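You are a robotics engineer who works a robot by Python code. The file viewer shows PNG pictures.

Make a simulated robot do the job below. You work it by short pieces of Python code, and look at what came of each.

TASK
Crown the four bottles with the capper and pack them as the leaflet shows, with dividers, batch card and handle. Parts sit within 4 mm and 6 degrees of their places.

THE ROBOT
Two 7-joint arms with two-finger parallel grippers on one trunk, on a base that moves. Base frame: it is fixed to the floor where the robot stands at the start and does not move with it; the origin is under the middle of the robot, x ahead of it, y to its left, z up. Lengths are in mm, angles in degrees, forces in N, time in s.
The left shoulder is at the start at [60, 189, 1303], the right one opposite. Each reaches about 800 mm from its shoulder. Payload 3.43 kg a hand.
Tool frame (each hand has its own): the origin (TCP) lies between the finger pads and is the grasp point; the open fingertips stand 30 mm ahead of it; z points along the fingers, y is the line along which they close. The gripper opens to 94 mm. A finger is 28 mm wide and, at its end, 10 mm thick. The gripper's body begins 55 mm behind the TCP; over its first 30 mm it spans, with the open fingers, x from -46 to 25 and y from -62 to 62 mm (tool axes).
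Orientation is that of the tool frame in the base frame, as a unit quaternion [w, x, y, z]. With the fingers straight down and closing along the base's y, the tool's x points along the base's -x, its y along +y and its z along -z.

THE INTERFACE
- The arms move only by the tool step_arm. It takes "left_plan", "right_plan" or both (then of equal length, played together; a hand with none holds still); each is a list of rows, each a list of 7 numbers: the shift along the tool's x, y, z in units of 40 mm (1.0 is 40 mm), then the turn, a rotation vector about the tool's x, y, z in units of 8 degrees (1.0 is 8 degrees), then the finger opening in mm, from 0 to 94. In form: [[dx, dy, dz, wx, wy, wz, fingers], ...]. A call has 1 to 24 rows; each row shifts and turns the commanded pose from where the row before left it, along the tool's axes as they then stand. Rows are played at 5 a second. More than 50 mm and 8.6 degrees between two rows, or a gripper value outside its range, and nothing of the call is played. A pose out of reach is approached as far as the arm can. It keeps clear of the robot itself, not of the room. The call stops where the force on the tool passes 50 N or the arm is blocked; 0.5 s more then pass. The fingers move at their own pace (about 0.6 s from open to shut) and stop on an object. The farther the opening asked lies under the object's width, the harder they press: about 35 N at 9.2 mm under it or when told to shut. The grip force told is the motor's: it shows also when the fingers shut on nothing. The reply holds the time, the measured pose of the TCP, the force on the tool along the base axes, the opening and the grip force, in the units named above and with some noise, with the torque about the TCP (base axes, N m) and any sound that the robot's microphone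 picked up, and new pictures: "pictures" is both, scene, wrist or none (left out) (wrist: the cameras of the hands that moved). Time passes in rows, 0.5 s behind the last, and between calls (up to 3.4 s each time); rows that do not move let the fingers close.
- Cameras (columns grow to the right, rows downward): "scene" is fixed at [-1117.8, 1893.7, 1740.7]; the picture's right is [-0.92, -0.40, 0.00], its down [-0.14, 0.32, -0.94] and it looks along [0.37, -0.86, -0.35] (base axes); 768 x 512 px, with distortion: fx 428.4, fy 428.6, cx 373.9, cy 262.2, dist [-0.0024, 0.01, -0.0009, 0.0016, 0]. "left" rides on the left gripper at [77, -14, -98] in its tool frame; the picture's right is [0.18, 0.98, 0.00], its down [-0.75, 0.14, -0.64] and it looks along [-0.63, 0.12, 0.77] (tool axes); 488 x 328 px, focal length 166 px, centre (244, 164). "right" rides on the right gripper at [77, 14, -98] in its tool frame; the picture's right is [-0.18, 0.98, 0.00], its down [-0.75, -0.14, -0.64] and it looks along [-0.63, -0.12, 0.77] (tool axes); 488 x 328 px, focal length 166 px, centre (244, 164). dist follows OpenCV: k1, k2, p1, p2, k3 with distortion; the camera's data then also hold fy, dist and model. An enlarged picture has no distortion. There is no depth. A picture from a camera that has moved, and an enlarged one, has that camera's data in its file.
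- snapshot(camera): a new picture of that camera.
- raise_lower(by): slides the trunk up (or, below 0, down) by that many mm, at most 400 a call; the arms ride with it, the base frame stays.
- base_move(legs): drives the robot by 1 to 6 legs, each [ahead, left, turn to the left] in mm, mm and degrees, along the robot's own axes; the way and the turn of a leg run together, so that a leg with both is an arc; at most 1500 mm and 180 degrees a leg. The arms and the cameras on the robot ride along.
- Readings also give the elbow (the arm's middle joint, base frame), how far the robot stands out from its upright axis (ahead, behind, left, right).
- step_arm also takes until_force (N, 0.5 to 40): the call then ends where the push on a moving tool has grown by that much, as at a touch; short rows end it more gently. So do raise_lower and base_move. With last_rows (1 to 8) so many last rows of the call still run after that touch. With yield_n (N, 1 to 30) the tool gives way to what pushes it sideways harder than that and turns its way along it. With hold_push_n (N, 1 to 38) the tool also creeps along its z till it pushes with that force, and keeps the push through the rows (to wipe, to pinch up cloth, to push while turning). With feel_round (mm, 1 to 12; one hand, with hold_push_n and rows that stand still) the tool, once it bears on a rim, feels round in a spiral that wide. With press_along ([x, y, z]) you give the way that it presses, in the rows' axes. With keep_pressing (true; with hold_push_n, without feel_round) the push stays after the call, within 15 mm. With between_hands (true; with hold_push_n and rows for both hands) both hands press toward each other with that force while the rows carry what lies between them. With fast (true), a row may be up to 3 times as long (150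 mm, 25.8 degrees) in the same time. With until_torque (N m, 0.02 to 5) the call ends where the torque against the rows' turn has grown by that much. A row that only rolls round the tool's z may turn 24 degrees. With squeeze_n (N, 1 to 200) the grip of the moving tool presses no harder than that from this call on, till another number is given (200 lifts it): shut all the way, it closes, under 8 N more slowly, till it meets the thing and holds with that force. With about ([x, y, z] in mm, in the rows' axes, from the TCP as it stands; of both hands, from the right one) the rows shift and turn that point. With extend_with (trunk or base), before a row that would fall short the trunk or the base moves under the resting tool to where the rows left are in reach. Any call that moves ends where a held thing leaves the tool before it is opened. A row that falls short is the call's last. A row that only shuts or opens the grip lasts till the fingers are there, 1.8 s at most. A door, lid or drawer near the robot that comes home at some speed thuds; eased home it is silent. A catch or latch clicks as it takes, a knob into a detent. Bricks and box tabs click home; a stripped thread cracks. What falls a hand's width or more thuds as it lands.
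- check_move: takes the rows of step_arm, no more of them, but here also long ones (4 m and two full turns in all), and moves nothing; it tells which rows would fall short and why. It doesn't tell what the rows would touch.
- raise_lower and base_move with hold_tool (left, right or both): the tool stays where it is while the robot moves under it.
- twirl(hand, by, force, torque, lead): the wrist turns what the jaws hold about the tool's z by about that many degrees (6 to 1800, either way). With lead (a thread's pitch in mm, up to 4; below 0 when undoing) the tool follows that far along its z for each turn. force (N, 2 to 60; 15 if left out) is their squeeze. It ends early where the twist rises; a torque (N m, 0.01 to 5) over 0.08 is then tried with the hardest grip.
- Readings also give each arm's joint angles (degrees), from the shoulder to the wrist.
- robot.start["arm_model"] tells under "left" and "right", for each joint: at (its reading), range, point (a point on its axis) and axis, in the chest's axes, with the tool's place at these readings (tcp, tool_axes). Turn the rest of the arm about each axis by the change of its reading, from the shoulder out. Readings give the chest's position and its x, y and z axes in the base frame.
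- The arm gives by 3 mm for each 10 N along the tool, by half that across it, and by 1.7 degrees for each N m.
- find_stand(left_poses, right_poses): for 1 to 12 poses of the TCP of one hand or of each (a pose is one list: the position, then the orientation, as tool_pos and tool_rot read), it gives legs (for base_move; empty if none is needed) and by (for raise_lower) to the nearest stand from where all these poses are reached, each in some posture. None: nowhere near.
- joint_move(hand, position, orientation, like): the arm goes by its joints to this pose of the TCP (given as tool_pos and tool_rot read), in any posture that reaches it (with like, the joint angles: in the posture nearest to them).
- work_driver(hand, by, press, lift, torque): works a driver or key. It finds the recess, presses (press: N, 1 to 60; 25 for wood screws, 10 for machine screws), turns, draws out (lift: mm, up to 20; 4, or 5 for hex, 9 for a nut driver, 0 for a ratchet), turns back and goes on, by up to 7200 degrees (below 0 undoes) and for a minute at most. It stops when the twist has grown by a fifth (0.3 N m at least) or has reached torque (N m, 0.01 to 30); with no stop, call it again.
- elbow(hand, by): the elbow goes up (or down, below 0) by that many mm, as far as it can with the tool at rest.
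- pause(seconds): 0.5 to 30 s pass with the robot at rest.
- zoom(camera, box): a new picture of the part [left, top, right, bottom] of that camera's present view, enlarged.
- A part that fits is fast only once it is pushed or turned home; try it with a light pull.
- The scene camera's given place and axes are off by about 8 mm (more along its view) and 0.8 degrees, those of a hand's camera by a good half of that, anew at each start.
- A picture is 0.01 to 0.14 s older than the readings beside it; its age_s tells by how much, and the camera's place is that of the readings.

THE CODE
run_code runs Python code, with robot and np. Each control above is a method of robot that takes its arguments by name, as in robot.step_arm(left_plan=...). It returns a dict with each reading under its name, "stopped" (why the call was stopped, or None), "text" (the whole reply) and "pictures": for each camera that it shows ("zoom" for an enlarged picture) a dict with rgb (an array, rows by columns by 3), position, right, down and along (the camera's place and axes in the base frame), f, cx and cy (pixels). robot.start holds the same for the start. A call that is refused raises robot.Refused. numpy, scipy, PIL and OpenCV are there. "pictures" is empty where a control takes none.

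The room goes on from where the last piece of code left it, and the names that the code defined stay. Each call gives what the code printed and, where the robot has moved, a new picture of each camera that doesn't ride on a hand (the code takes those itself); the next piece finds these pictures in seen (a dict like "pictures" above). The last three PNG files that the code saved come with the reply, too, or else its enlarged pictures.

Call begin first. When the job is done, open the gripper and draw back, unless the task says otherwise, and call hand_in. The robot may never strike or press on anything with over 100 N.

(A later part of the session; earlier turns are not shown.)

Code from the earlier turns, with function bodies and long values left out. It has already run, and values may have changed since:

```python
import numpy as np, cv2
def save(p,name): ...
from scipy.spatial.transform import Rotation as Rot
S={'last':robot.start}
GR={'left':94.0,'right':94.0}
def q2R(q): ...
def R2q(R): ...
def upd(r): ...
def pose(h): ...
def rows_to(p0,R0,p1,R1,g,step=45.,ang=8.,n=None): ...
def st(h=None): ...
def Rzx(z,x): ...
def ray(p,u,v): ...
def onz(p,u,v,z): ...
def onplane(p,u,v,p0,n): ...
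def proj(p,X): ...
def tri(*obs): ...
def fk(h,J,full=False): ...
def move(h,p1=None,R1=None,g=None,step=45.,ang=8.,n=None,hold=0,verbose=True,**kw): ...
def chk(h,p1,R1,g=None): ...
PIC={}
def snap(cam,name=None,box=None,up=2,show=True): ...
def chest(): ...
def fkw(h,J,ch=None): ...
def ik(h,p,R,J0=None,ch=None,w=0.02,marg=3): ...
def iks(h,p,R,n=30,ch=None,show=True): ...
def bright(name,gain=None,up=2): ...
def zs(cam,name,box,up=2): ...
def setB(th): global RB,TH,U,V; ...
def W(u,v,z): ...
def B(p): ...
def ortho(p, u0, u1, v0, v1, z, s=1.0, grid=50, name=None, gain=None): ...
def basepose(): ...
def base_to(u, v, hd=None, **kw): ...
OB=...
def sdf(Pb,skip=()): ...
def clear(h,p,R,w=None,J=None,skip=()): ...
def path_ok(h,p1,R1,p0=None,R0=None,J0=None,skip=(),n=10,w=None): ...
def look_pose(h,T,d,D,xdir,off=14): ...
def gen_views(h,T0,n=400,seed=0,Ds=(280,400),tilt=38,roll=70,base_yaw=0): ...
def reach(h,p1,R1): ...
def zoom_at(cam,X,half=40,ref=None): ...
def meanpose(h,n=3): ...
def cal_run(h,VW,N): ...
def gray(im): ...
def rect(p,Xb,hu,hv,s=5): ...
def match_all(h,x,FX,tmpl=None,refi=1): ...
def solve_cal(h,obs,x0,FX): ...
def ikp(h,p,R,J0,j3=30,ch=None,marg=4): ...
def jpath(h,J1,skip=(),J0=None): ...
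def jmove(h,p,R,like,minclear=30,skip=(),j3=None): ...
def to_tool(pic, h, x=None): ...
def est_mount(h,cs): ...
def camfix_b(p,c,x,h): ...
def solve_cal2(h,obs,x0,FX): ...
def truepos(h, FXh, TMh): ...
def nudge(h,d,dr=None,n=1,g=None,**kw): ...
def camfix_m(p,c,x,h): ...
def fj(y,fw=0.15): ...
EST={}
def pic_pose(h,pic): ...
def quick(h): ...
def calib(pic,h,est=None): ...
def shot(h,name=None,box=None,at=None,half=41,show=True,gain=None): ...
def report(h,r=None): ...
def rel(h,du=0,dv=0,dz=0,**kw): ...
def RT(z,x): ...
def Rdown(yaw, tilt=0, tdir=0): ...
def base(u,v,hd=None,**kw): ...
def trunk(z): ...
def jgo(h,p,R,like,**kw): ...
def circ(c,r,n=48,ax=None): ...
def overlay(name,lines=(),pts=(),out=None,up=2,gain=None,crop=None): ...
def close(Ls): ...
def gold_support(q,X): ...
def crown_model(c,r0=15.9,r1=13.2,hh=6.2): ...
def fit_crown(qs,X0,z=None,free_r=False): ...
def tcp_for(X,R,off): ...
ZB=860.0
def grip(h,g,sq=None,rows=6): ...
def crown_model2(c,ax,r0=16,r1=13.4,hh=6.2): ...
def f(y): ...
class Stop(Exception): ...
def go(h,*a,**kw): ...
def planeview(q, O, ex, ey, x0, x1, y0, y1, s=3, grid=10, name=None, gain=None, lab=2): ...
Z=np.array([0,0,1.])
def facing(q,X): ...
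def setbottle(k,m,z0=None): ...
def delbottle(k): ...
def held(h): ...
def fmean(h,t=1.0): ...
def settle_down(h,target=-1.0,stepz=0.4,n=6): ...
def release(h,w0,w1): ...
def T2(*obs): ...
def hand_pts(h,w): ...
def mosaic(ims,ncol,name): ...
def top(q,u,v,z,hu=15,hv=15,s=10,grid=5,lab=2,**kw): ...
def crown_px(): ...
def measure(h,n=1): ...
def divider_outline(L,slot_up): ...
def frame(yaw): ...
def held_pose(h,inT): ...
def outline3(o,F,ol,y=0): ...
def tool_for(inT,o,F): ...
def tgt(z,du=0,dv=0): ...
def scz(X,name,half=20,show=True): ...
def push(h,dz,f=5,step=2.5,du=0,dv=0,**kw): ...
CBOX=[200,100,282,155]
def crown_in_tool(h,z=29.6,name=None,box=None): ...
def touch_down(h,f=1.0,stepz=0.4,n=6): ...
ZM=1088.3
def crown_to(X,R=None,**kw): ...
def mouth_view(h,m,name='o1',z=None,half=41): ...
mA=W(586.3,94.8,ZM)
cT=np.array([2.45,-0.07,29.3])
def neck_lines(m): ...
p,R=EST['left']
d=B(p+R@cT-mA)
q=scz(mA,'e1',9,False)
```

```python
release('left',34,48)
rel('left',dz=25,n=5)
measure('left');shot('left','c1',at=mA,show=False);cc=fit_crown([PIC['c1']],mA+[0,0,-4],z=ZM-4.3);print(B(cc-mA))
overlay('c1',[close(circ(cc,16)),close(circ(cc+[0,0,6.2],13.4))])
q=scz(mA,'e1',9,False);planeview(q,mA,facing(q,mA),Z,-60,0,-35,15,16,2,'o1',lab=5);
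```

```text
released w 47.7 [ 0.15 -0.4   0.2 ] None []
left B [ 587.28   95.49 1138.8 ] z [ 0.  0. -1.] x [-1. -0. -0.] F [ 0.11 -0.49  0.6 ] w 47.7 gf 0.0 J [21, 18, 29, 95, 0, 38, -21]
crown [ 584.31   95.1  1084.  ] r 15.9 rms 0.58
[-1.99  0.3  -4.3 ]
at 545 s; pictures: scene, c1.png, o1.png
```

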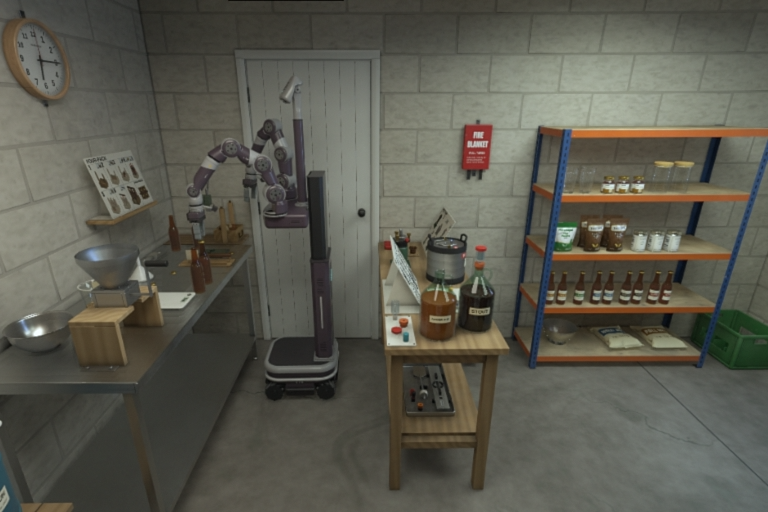

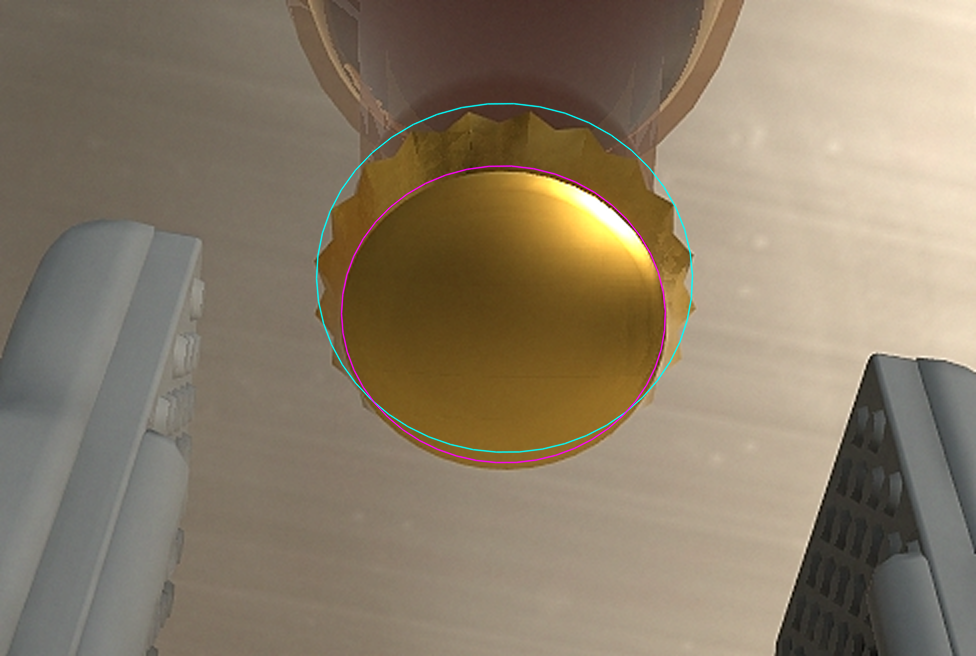

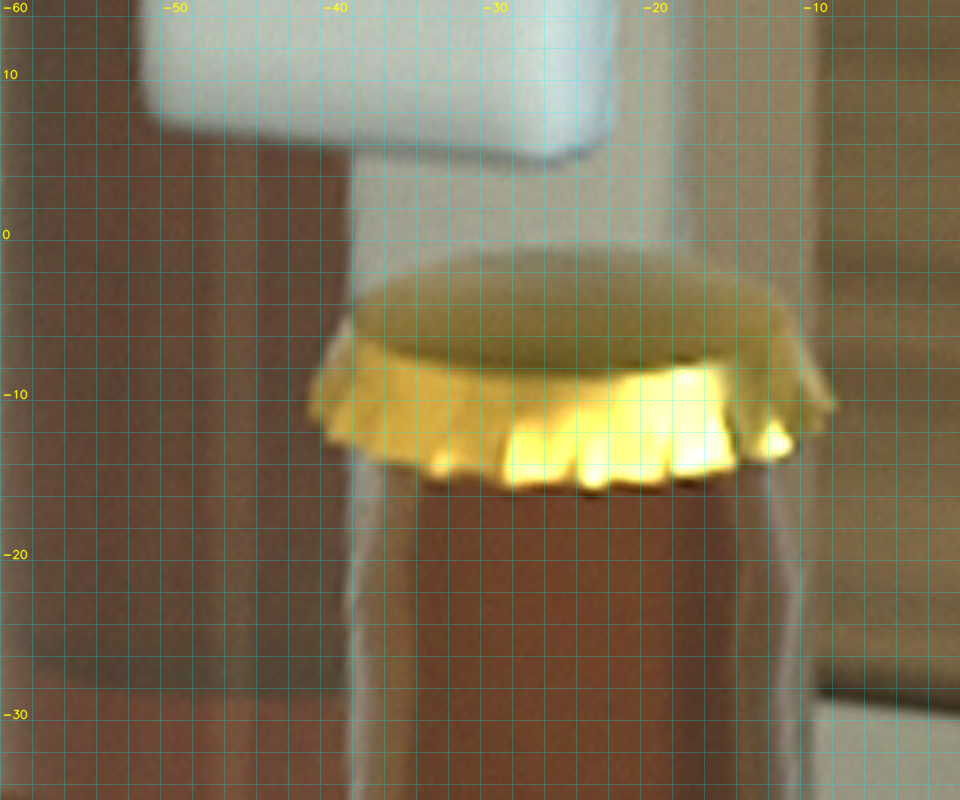

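```python
mA=W(585.3,95.0,ZM);setbottle('bA',mA)
go('left',W(560,20,1170),Rdown(180,5,0),g=94,minclear=0,squeeze_n=200)
go('left',W(540,-60,1160),Rdown(180,10,0))
r=base(60,-350)
def Rside(yaw=0,pitch=12): return Rdown(180+yaw,90-pitch,yaw)
o=iks('left',W(490,-330,1040),Rside(-8),10)
jgo('left',W(490,-330,1040),Rside(-8),[-35,25,50,100,20,-70,0])
measure('left');shot('left','v1');shot('left','v1a',at=W(705,-362,878),half=41);shot('left','v1b',at=W(694,-364,1140),half=41);
```

```text
left B [ 558.74   18.38 1169.6 ] z [ 0.09  0.   -1.  ] x [-1.   -0.   -0.09] F [-0.41 -1.13  0.1 ] w 94.2 gf 0.0 J [10, 3, 31, 109, 2, 31, -12]
left B [ 542.89  -61.73 1159.42] z [ 0.17 -0.   -0.99] x [-0.99  0.   -0.17] F [0.17 0.36 0.7 ] w 94.2 gf 0.1 J [-4, -2, 35, 116, -2, 21, 5]
base [  60.27 -346.87    0.  ] 24.9 None
[-40.  37.  69.  84.  31. -86.   5.] elbow [ 402. -156. 1355.]
[-40.  22.  92.  65.  31. -78.  -0.] elbow [ 355. -144. 1353.]
[-40.  36.  70.  84.  31. -86.   5.] elbow [ 400. -156. 1355.]
[-40.  40.  63.  89.  30. -88.   6.] elbow [ 413. -159. 1354.]
4 solutions
plan [-40.  48.  50.  98.  30. -92.   8.] 0.0 0.0 ((104.1, 'handle', np.int64(20)), array([ 428., -330., 1039.]), array([ 525., -178., 1160.]))
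left at [ 489.07 -330.6  1039.9 ] err [-0.6  -0.93 -0.1 ] J [-39.9, 46.4, 53.5, 95.9, 30.7, -91.5, 8.3] None
left B [ 488.97 -330.97 1040.09] z [ 0.97 -0.13 -0.21] x [-0.21  0.03 -0.98] F [-0.59  0.38 -0.2 ] w 94.2 gf 0.0 J [-40, 46, 54, 96, 31, -92, 8]
at 552 s; pictures: scene, v1.png, v1a.png, v1b.png
```

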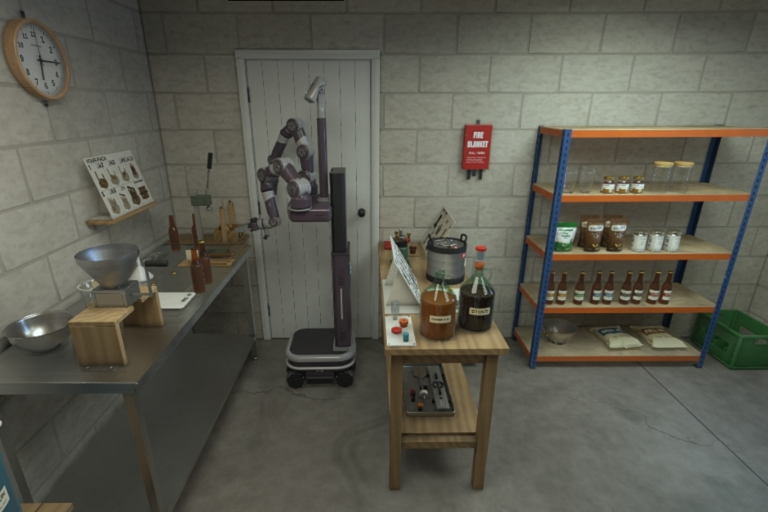

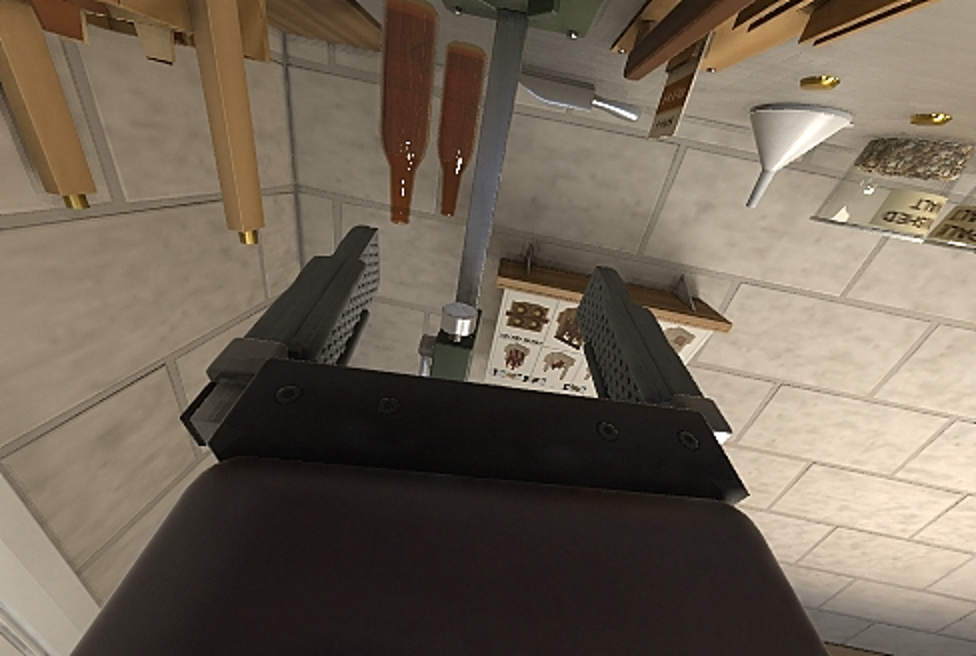

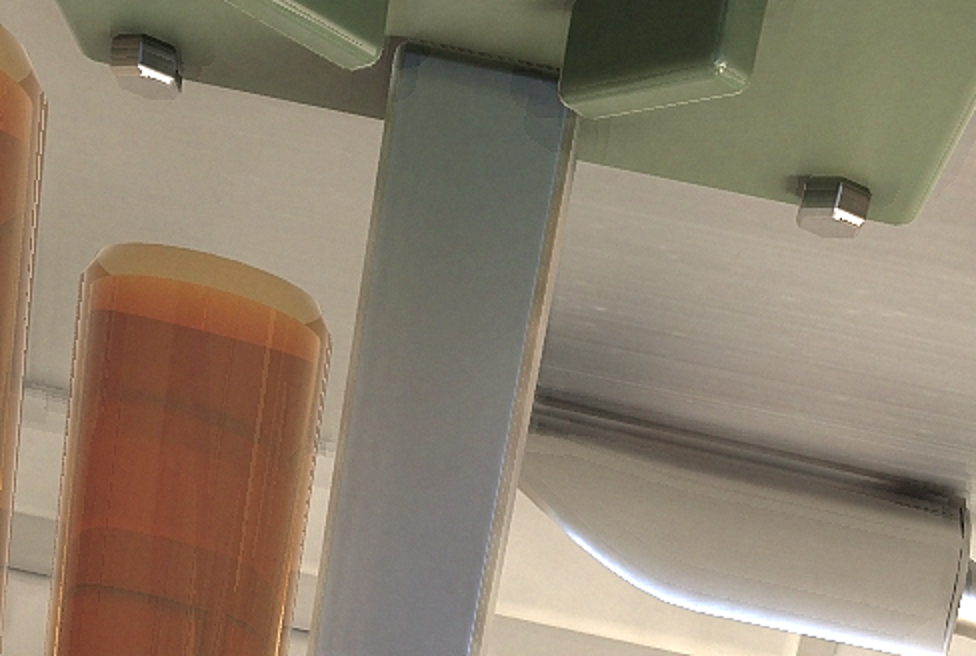

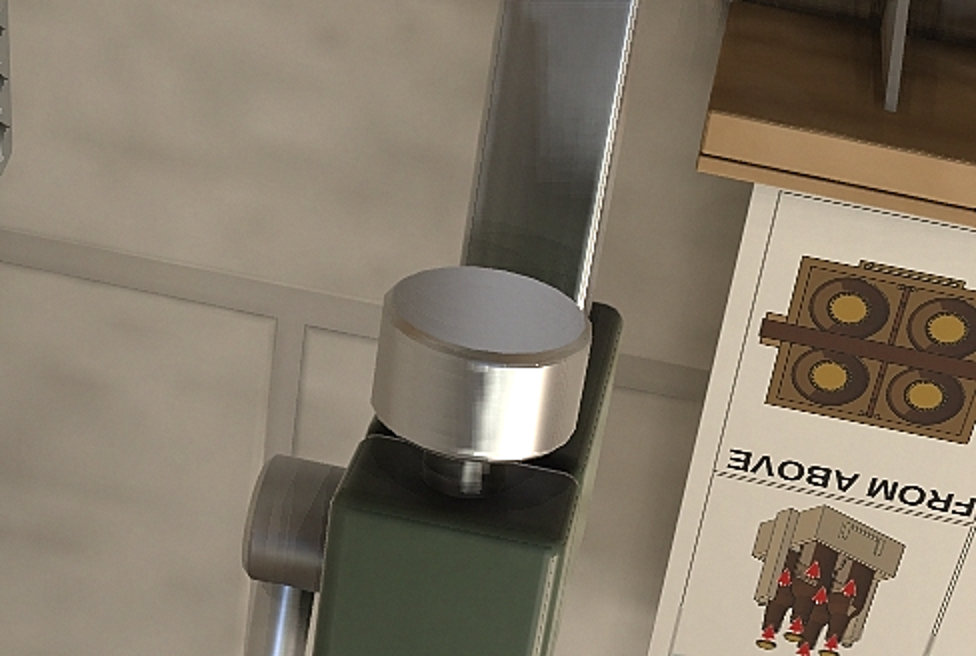

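```python
BELL=T2(('v1b',490,311),('m1a',535,36))
go('left',W(560,-350,1050),Rside(-8,45))
measure('left');shot('left','v2a',at=W(705,-362,878),half=50);
q=PIC['v2a']
print('bolts');T2(('k1a',240,309),('k1',380,215))
mosaic([top('v2a',705,-362,z,50,50,6,5) for z in (874,886)]+[top('k2b',705,-362,z,50,50,6,5) for z in (874,886)],2,'o1')
```

```text
[ 692.7 -364.2 1135. ] [0.2, 0.2]
left B [ 560.74 -349.03 1049.87] z [ 0.7  -0.09 -0.71] x [-0.7   0.1  -0.71] F [0.22 0.23 0.6 ] w 94.2 gf 0.0 J [-30, 37, 33, 99, 27, -35, -8]
bolts
    [ 482.1 -215.5 1228.7] [0.0, 0.0]
at 554 s; pictures: scene, v2a.png, o1.png
```

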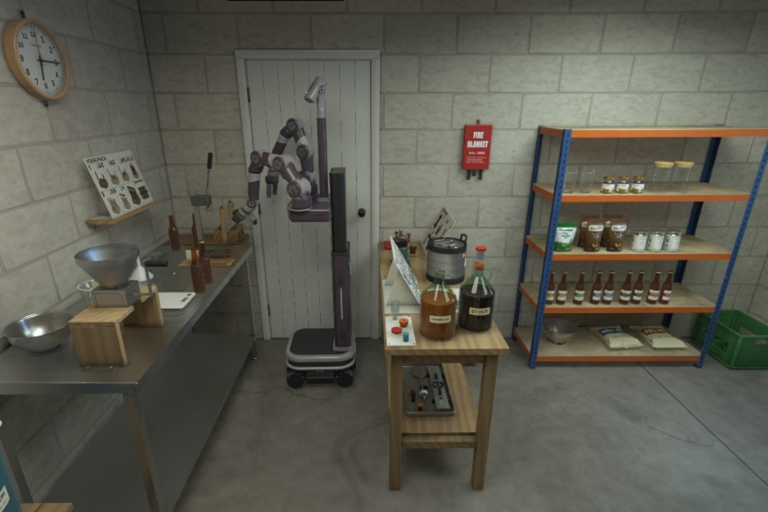

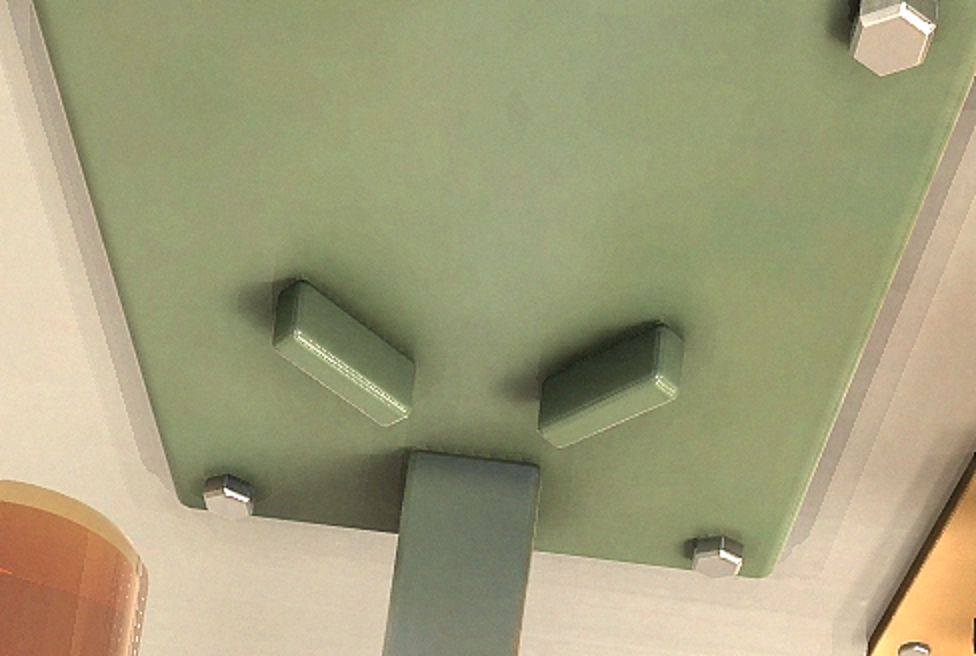

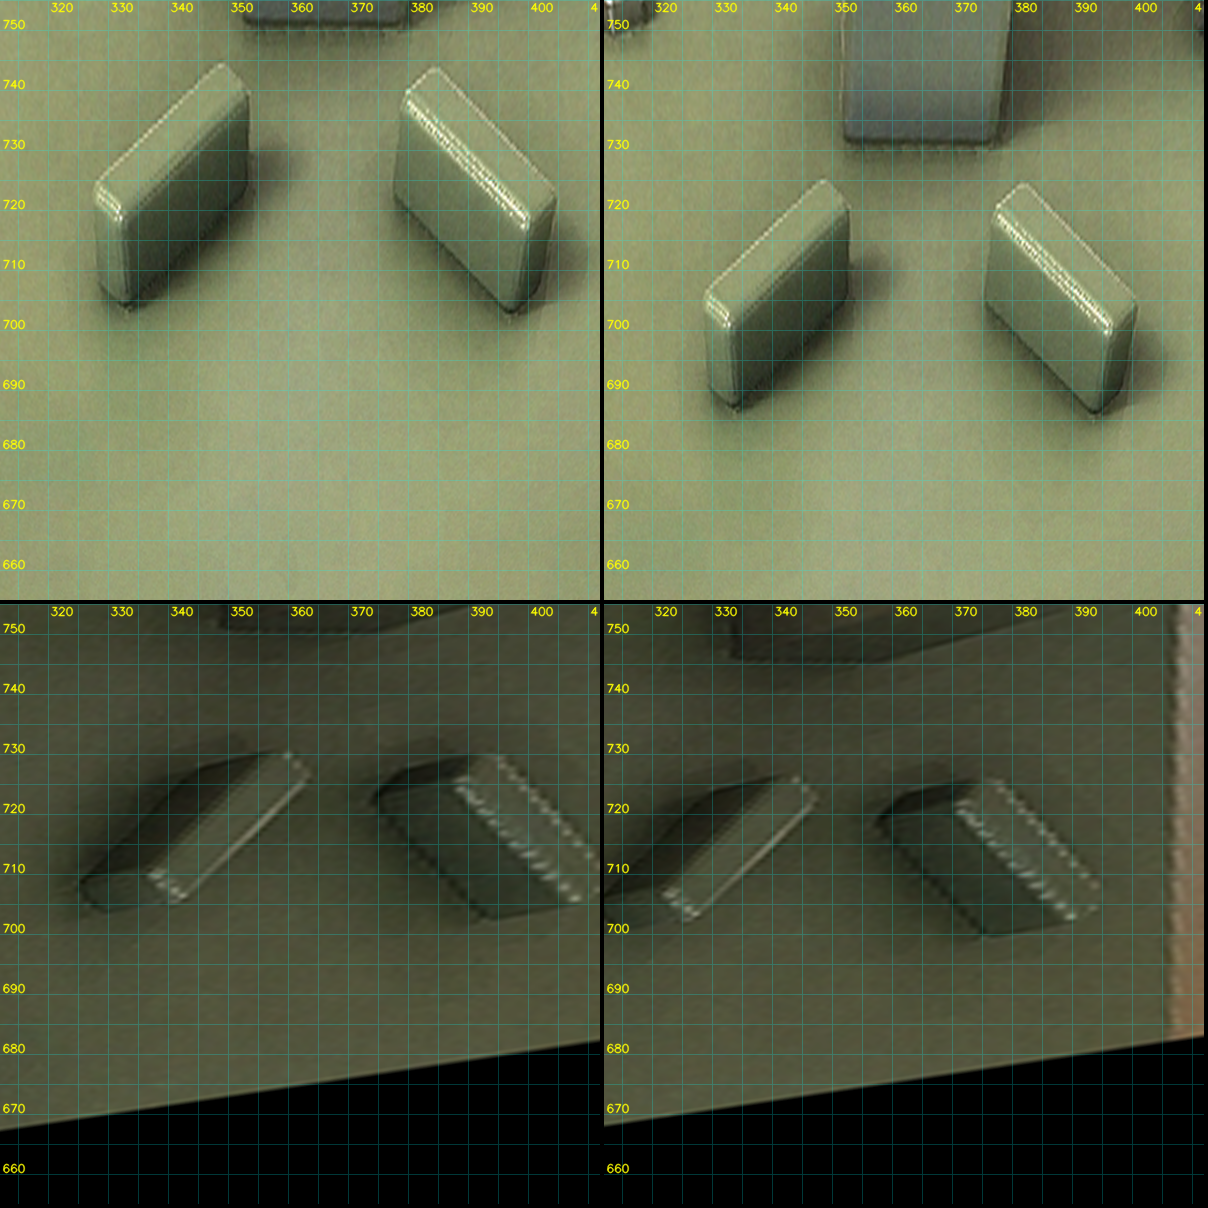

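```python
CAP=W(692.6,-364.5,874)
go('left',W(480,-220,1010),Rside(-5))
Rs=Rside(12)
def side_pose(m,R,zb=ZB,hgt=108,depth=-6): 
    X=np.array([m[0],m[1],zb+hgt]);return X-R@np.array([0.8,0,depth])
gpA=side_pose(mA,Rs);hd=Rs[:,2].copy();hd[2]=0;hd/=np.linalg.norm(hd)
go('left',gpA-hd*110,Rs,fine=1)
measure('left');shot('left','g1',show=False)
def bottle_lines(m):
    return [close(circ(np.array(m)+[0,0,z-228],r)) for z,r in ((0,30),(60,30),(125,30),(163,16),(205,13.5),(224,16))]
overlay('g1',bottle_lines(mA));
shot('left','g2',at=mA-[0,0,60],half=70,show=False);overlay('g2',bottle_lines(mA));
```

```text
left B [ 478.78 -220.99 1010.81] z [ 0.97 -0.09 -0.21] x [-0.21  0.01 -0.98] F [0.14 1.26 1.  ] w 94.2 gf 0.0 J [-16, 52, 59, 95, 10, -105, 5]
left B [483.61  73.38 967.54] z [ 0.96  0.2  -0.21] x [-0.2  -0.04 -0.98] F [-0.08 -0.18  0.  ] w 94.2 gf 0.0 J [48, 63, 50, 78, -35, -87, -7]
at 560 s; pictures: scene, g1.png, g2.png
```

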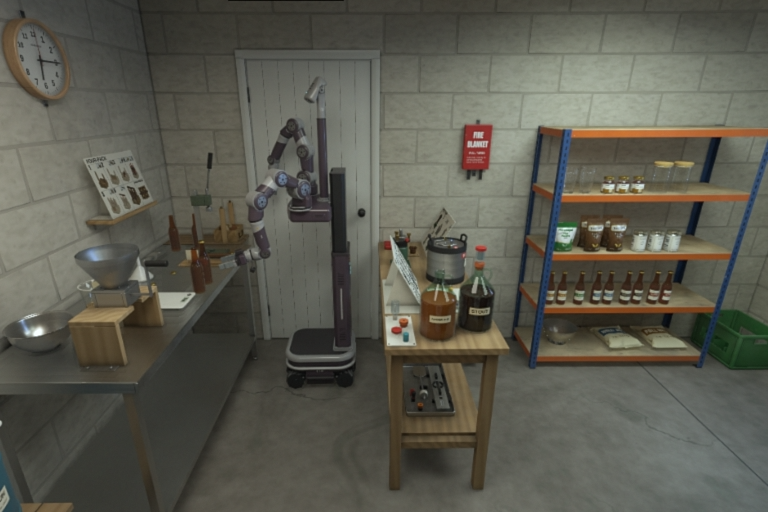

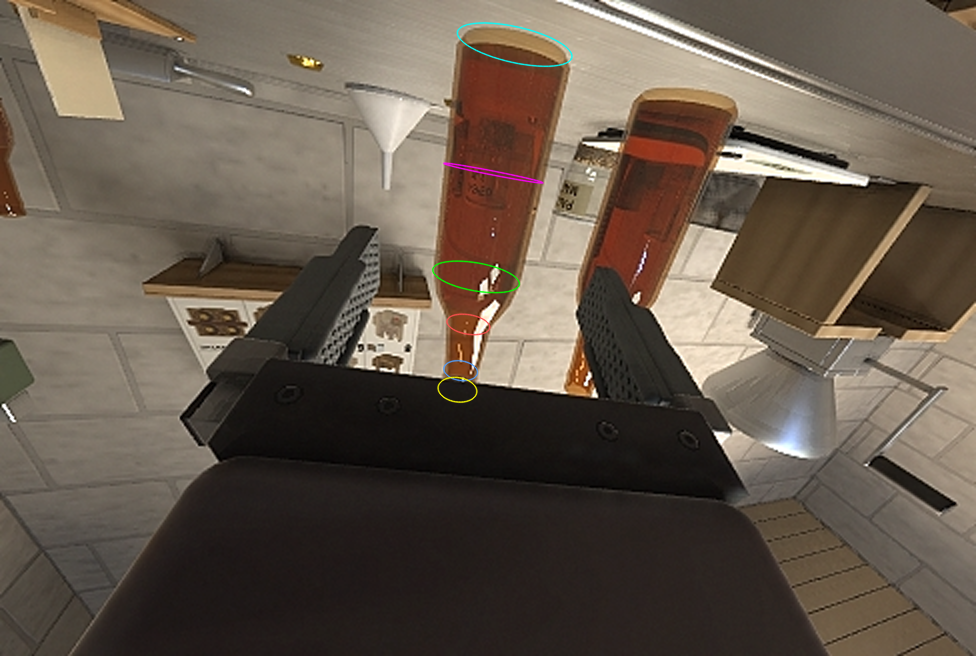

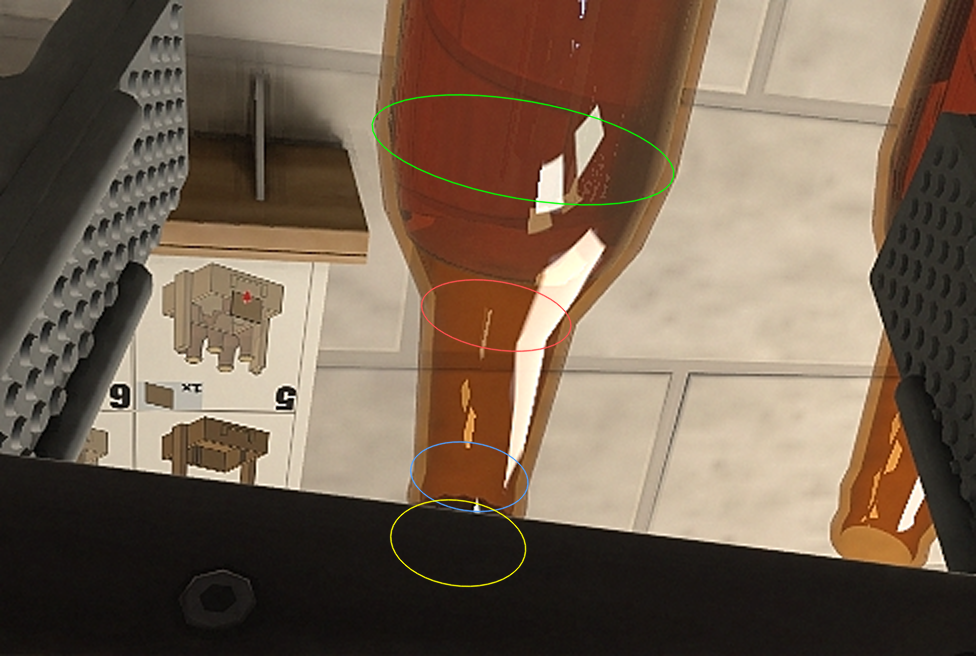

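```python
delbottle('bA')
go('left',gpA-hd*30,Rs,step=20,minclear=0)
go('left',gpA,Rs,step=10,until_force=3,check=False)
go('left',gpA,Rs,fine=1)
grip('left',70,15,4);grip('left',0,15,6);grip('left',0,40,4)
pG,RG=measure('left');bT=RG.T@(np.r_[mA[:2],ZB]-pG);print('bottle foot in tool',bT)
rel('left',dz=12,n=4)
print(fmean('left'))
q=scz(mA+[0,0,-90],'e1',30);
```

```text
left B [561.51  87.02 966.21] z [ 0.96  0.2  -0.21] x [-0.2  -0.04 -0.98] F [0.39 0.37 0.2 ] w 94.2 gf 0.0 J [39, 67, 43, 70, -27, -78, 0]
left B [591.24  95.82 968.95] z [ 0.96  0.2  -0.2 ] x [-0.2  -0.04 -0.98] F [ 0.01 -0.22 -0.4 ] w 94.2 gf 0.1 J [37, 69, 39, 66, -26, -73, 3]
left B [591.2   96.25 967.54] z [ 0.96  0.2  -0.21] x [-0.2  -0.04 -0.98] F [0.21 0.45 0.3 ] w 94.2 gf 0.1 J [37, 69, 39, 66, -26, -72, 3]
left w 70.6 gf 0.0 F [ 0.18 -0.05 -0.03] None
left w 64.5 gf 14.5 F [-0.2  -0.69  0.85] None
left w 64.4 gf 34.3 F [-0.14  0.11  1.22] None
bottle foot in tool [108.13  -0.39  18.89]
left B [589.76  96.22 981.67] z [ 0.96  0.2  -0.21] x [-0.21 -0.04 -0.98] F [ 0.32 -0.26 -5.4 ] w 64.4 gf 34.4 J [37, 66, 40, 68, -26, -72, 3]
[-0.01  0.   -5.27]
at 573 s; pictures: scene, e1.png
```

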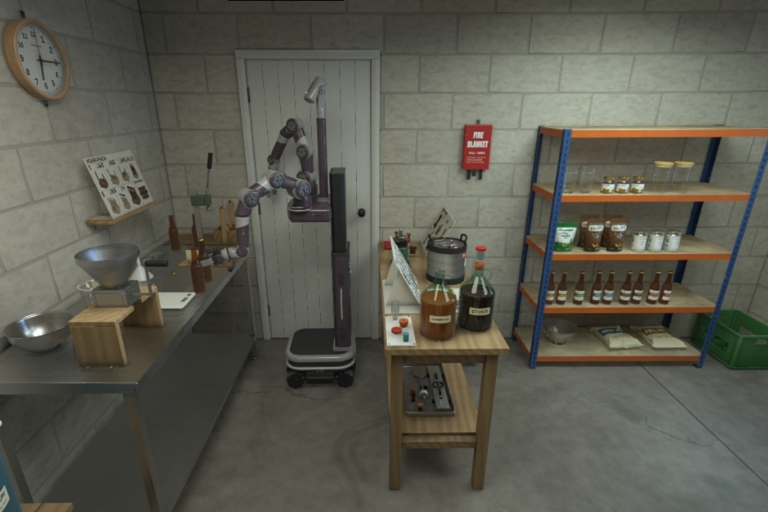

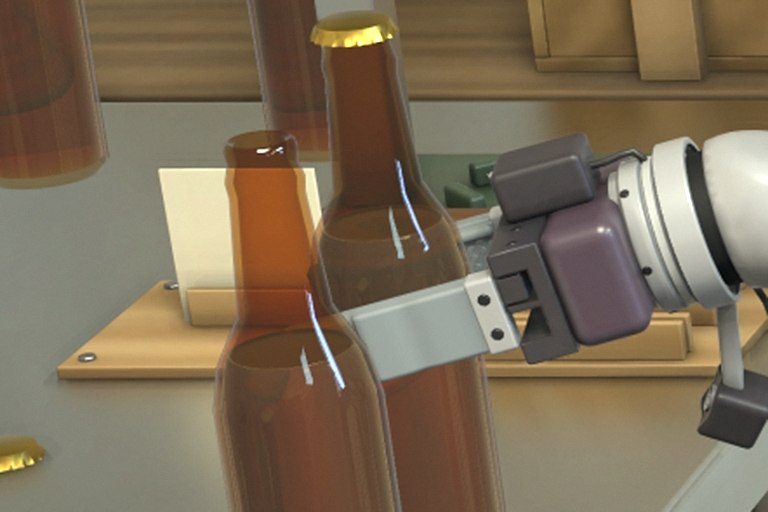

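```python
def smooth(h,p1,R1=None,vmax=18,amax=4,check=True,minclear=10,skip=(),**kw):
    p0,R0=EST[h];p1=np.array(p1,float);R1=R0 if R1 is None else R1;g=GR[h]
    rv=Rot.from_matrix(R0.T@R1).as_rotvec()
    n=int(max(3,np.ceil(1.57*np.linalg.norm(p1-p0)/vmax),np.ceil(1.57*np.degrees(np.linalg.norm(rv))/amax)));n=min(n,24)
    if check:
        t=robot.check_move(**{h+'_plan':rows_to(p0,R0,p1,R1,g,n=12)})['text']
        if not t.startswith('every row'): raise RuntimeError('reach: '+t)
        c=path_ok(h,p1,R1,p0,R0,skip=skip,n=8,w=S['last'][h+'_gripper_width'])
        if c[0][0]<minclear: raise RuntimeError('clearance: %s'%(c,))
    s_=(1-np.cos(np.linspace(0,np.pi,n+1)))/2;rows=[]
    for a,b in zip(s_[:-1],s_[1:]):
        rows+=rows_to(p0+(p1-p0)*a,R0@Rot.from_rotvec(rv*a).as_matrix(),p0+(p1-p0)*b,R0@Rot.from_rotvec(rv*b).as_matrix(),g,n=1)
    r=upd(robot.step_arm(**{h+'_plan':rows},**kw));quick(h);report(h)
    heard=[l for l in r['text'].split('\n') if 'heard' in l or 'out of reach' in l]
    if r['stopped'] or heard: raise Stop(str(r['stopped'])+str(heard))
    return r
def foot_to(X,R,h='left',**kw): return smooth(h,tcp_for(X,R,bT),R,**kw)
def foot(h='left'): p,R=EST[h];return p+R@bT
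foot_to(W(585,80,940),Rside(10))
foot_to(W(585,-140,942),Rside(0))
foot_to(W(590,-364,942),Rside(-8))
foot_to(W(600,-364.5,882),Rside(-8),minclear=0)
print(B(foot()))
q=scz(W(650,-364,1010),'e1',45);
```

```text
left B [ 589.84   81.03 1047.57] z [ 0.96  0.17 -0.2 ] x [-0.2  -0.03 -0.98] F [ 0.99 -0.23 -4.9 ] w 64.4 gf 34.1 J [36, 51, 43, 80, -27, -73, 2]
left B [ 589.74 -139.21 1053.25] z [ 0.98 -0.   -0.21] x [-0.21  0.   -0.98] F [ 0.59  1.05 -5.4 ] w 64.4 gf 34.1 J [4, 44, 50, 92, -4, -84, 0]
left B [ 592.77 -365.22 1050.28] z [ 0.97 -0.14 -0.21] x [-0.21  0.03 -0.98] F [-0.44 -0.24 -4.8 ] w 64.4 gf 34.8 J [-33, 49, 44, 83, 25, -75, -1]
left B [ 604.43 -363.73  993.25] z [ 0.97 -0.14 -0.21] x [-0.21  0.04 -0.98] F [-0.42 -0.91 -4.3 ] w 64.4 gf 34.6 J [-32, 62, 42, 72, 24, -75, -2]
[ 600.49 -362.69  883.56]
at 585 s; pictures: scene, e1.png
```

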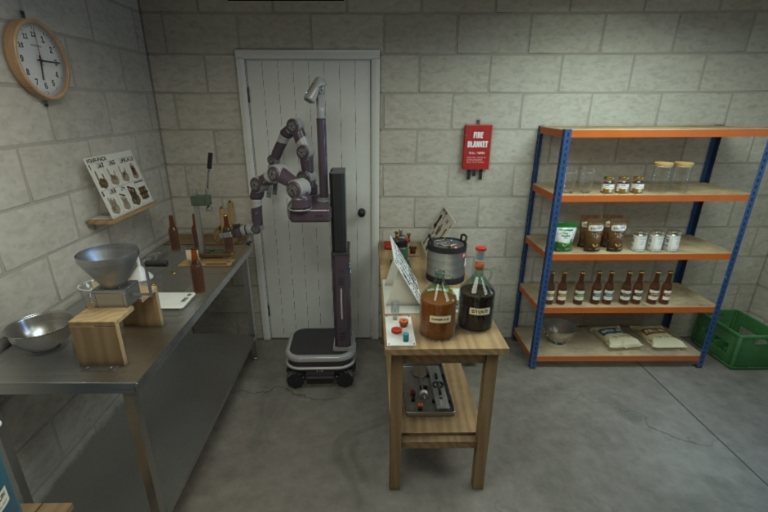

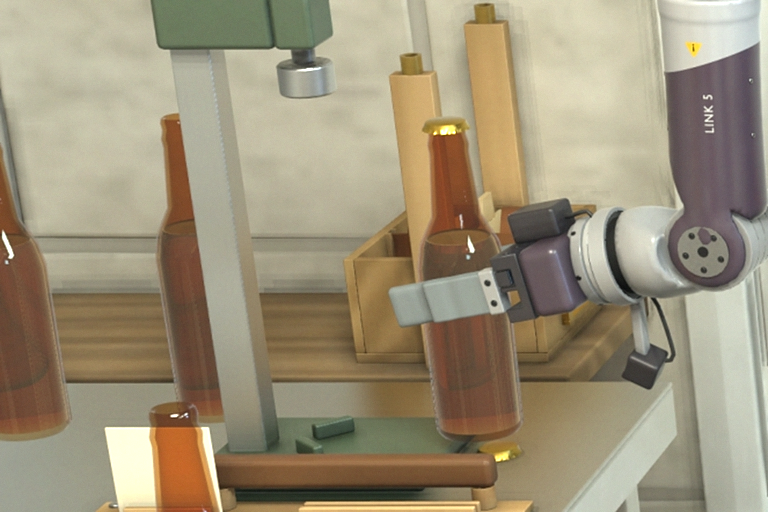

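```python
foot_to(W(682,-364.5,880),Rside(-8),minclear=0)
push('left',-10,3,1.5);print('foot',B(foot()))
rel('left',dz=2.5)
f0=B(foot())
push('left',0,2.5,1.2,du=16,dv=(-364.5-f0[1]));print('foot',B(foot()))
q=scz(W(692,-364,1010),'e1',36);
```

```text
left B [ 686.47 -365.59  987.8 ] z [ 0.97 -0.14 -0.21] x [-0.21  0.03 -0.98] F [-0.23  0.22 -5.8 ] w 64.4 gf 34.8 J [-26, 72, 32, 59, 20, -62, -6]
moved [-1.57  0.88 -7.08] now [ 684.89 -364.72  980.73] F [-0.48  0.23 -3.85] T [0.03 0.02 0.01] | stopped in row 7 (left hand): the force on the tool changed  []
foot [ 680.69 -364.7   871.04]
left B [ 684.89 -364.72  983.23] z [ 0.97 -0.14 -0.21] x [-0.21  0.03 -0.98] F [-1.08  0.28 -4.4 ] w 64.3 gf 34.3 J [-26, 73, 32, 58, 20, -62, -6]
moved [11.28  0.43  0.65] now [ 696.18 -364.29  983.88] F [-0.58 -0.3  -4.93] T [-0.04  0.06 -0.01] | stopped in row 13 (left hand): the force on the tool changed []
foot [ 692.17 -364.55  874.19]
at 594 s; pictures: scene, e1.png
```

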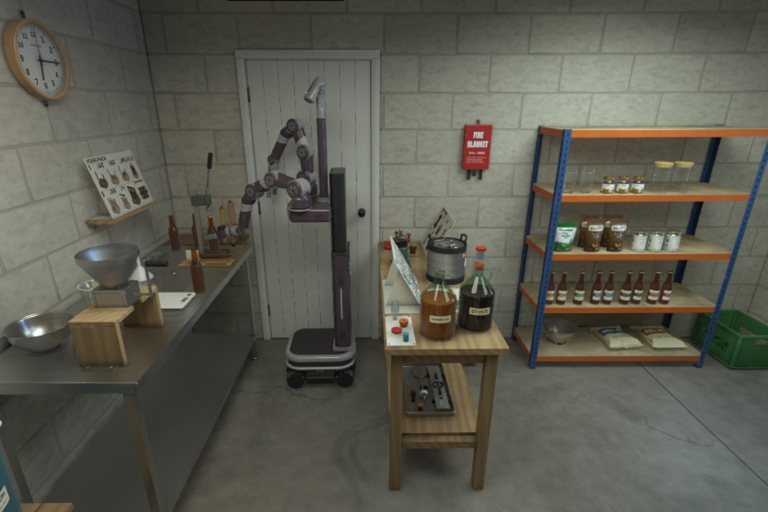

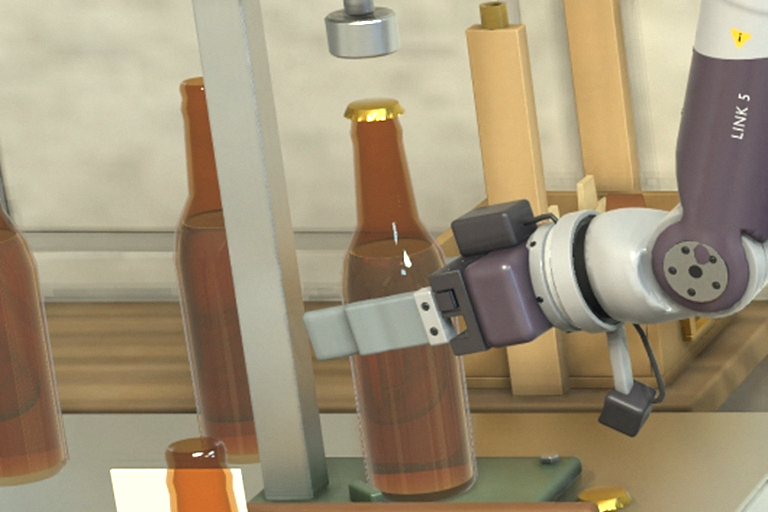

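```python
push('left',-5,3,1,du=0.5)
settle_down('left',-1.2,0.5)
print('foot',B(foot()));GCAP=(EST['left'][0].copy(),EST['left'][1].copy())
release('left',64,94)
Rq=Rside(-8);hd=Rq[:,2].copy();hd[2]=0;hd/=np.linalg.norm(hd)
go('left',GCAP[0]-hd*110+[0,0,4],Rq,step=15,minclear=0)
go('left',W(500,-345,1045),Rq)
def check_bell():
    measure('left');q=shot('left','v1b',at=W(693,-364,1115),half=41,show=False)
    im1=planeview(q,BELL,facing(q,BELL),Z,-30,30,-70,20,8,5)
    q=scz(BELL+[0,0,-25],'e1',9,False);im2=planeview(q,BELL,facing(q,BELL),Z,-62,-2,-78,12,8,5)
    mosaic([im1,im2],2,'o1')
check_bell()
```

```text
moved [ 0.99  0.1  -2.43] now [ 697.16 -364.18  981.46] F [-1.38 -1.55 -4.84] T [-0.17  0.16 -0.01] | stopped in row 5 (left hand): the force on the tool changed  []
bears [-0.44 -1.23  2.61]
foot [ 692.53 -364.62  869.79]
released w 93.9 [-0.53 -0.2   0.5 ] None []
left B [ 587.48 -348.37  982.9 ] z [ 0.97 -0.14 -0.2 ] x [-0.2   0.03 -0.98] F [-0.43 -0.46  1.  ] w 93.9 gf 0.0 J [-31, 62, 45, 72, 22, -78, 0]
left B [ 501.43 -342.82 1045.2 ] z [ 0.97 -0.14 -0.2 ] x [-0.2   0.03 -0.98] F [-0.24  0.44  0.5 ] w 93.9 gf 0.1 J [-40, 44, 55, 92, 31, -88, 6]
at 608 s; pictures: scene, o1.png
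```

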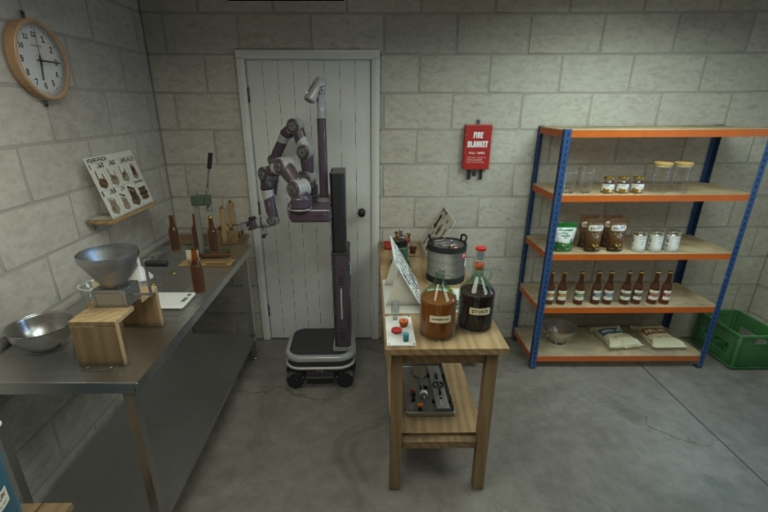

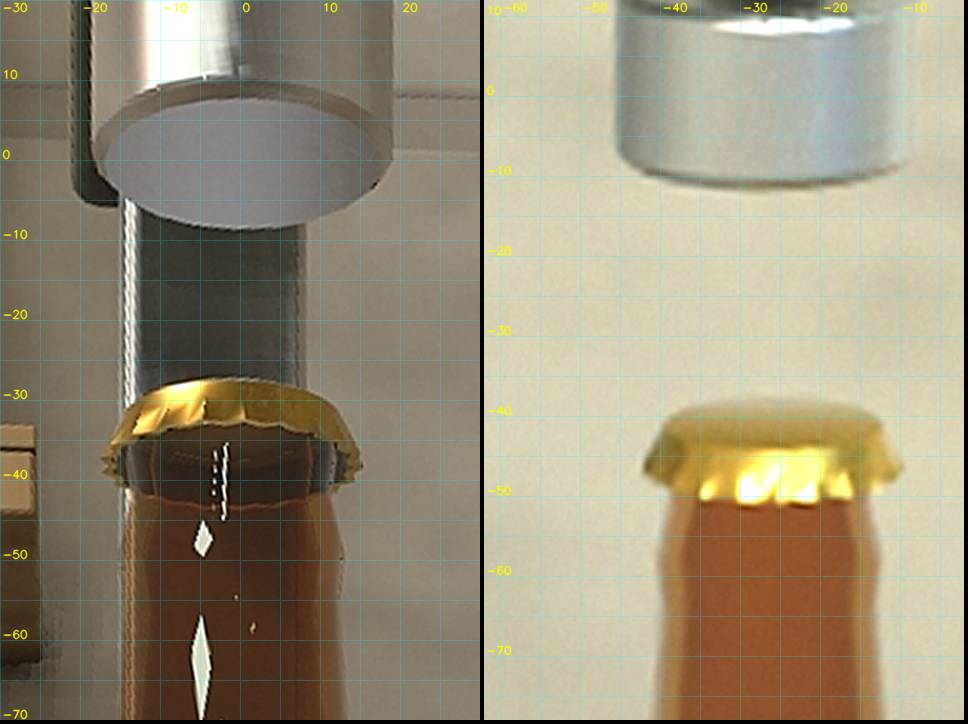

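```python
OB['bCap']=(662,723,-395,-334,872,1102)
go('left',W(470,-200,1050),Rside(-15))
go('left',W(540,-170,1080),Rside(-45))
HB=W(712.9,-398.5,1198.6);TH0=12.5
def lever_dir(th): a=np.radians(th);return W(-np.sin(a),0,np.cos(a))
def lever_pose(th,sx=1,rad=232,back=0,zc=13):
    R=Rzx(V,sx*lever_dir(th));return HB+rad*lever_dir(th)-R@np.array([0.8,0,zc+back]),R
for sx in (1,-1):
    p,R=lever_pose(TH0,sx);sol=iks('right',p,R,12,show=False)
    for J in sol[:6]:
        out=[];Jc=J
        for th in np.arange(TH0,141,8):
            p,R=lever_pose(th,sx);Jc,e,ea=ik('right',p,R,Jc,marg=2);out.append((th,e,ea,Jc))
        print(sx,np.round(J),'->',np.round(out[-1][3]),'maxerr',round(max(o[1] for o in out),1),'J6min',round(min(o[3][5] for o in out)),'J4max',round(max(o[3][3] for o in out)))
st('right')
```

```text
left B [ 468.05 -202.94 1048.13] z [ 0.95 -0.25 -0.21] x [-0.2   0.05 -0.98] F [-0.34 -0.5   0.7 ] w 93.9 gf 0.0 J [2, 40, 65, 101, -17, -103, -7]
left B [ 542.64 -171.83 1078.5 ] z [ 0.69 -0.69 -0.21] x [-0.16  0.15 -0.98] F [-0.72  0.11  0.7 ] w 93.9 gf 0.0 J [24, 41, 47, 89, -70, -77, 3]
1 [   9.   48.   20.   33.  -92.  -98. -113.] -> [ -45.   14.   93.   57. -162.   53. -159.] maxerr 197.5 J6min -103 J4max 59
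1 [   9.   59.  -10.   56.  -92.  -98. -118.] -> [ -45.   14.   93.   57. -162.   53. -159.] maxerr 197.5 J6min -103 J4max 88
-1 [  9.  50.  10.  42. -92. -98.  65.] -> [  11.   78.   42.   27.  -99.  -96. -108.] maxerr 0.0 J6min -98 J4max 78
-1 [  9.  50.  12.  41. -92. -98.  65.] -> [  11.   78.   43.   25.  -99.  -96. -107.] maxerr 0.0 J6min -98 J4max 76
-1 [  9.  54.   1.  49. -92. -98.  63.] -> [  11.   80.   31.   39.  -99.  -95. -112.] maxerr 0.0 J6min -98 J4max 91
-1 [  9.  60. -11.  56. -92. -98.  62.] -> [  11.   86.   14.   55.  -99.  -94. -116.] maxerr 0.0 J6min -98 J4max 105
-1 [  9.  58.  -8.  55. -92. -98.  63.] -> [  11.   85.   18.   51.  -99.  -94. -115.] maxerr 0.0 J6min -98 J4max 102
-1 [  9.  58.  -8.  55. -92. -98.  63.] -> [  11.   85.   18.   51.  -99.  -94. -115.] maxerr 0.0 J6min -98 J4max 102
right p [ 592.8 -420.2 1198.7] z [ 0.12  0.05 -0.99] x [-0.96 -0.24 -0.13] F [0.7 0.7 0.2] T [-0.01  0.01  0.01] w 94.0 gf 0.2 
   J [23.4, -1.1, 11.5, 136.9, 6.8, 25.5, -18.9] elb [392.5, -436.2, 1609.5]
at 611 s; pictures: scene
```

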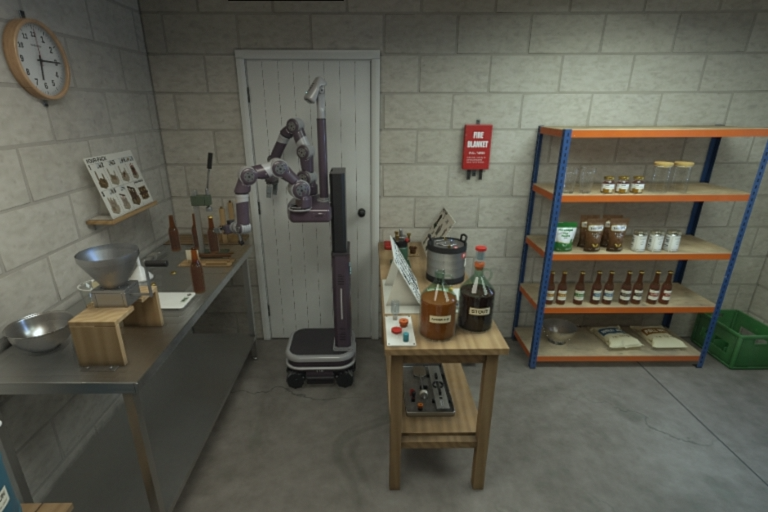

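```python
pL,RL=lever_pose(TH0,-1,back=70)
jgo('right',W(520,-490,1400),RL,[12,20,20,90,-95,-100,40])
go('right',pL,RL,g=70,fine=1)
measure('right');shot('right','m3',show=False)
def lever_lines(th):
    d=lever_dir(th);t=np.cross(V,d)
    return [np.array([HB+184*d+s*12*t,HB+270*d+s*12*t]) for s in (-1,1)]+[np.array([HB,HB+184*d]),close(circ(HB+184*d,12,ax=d)),close(circ(HB+270*d,12,ax=d))]
overlay('m3',lever_lines(TH0))
q=shot('right','m3a',at=HB+232*lever_dir(TH0),half=80,show=False);overlay('m3a',lever_lines(TH0));
```

```text
plan [  22.   23.   20.   85. -104. -107.   37.] 0.0 0.0 ((43.4, 'wallR', np.int64(2)), array([ 363., -695., 1200.]), array([ 640., -490., 1404.]))
right at [ 521.54 -491.74 1398.3 ] err [ 2.12 -0.94 -1.7 ] J [22.2, 30.6, 3.1, 94.7, -104.0, -106.9, 37.1] None
right B [ 520.92 -492.08 1398.46] z [0. 1. 0.] x [ 0.21  0.   -0.98] F [ 0.37 -0.39 -0.3 ] w 94.0 gf 0.1 J [22, 31, 3, 95, -104, -107, 37]
right B [ 662.51 -481.5  1425.88] z [0. 1. 0.] x [ 0.22  0.   -0.98] F [-0.25 -0.55  0.4 ] w 69.7 gf 0.0 J [16, 63, -10, 46, -93, -105, 68]
at 619 s; pictures: scene, m3.png, m3a.png
```

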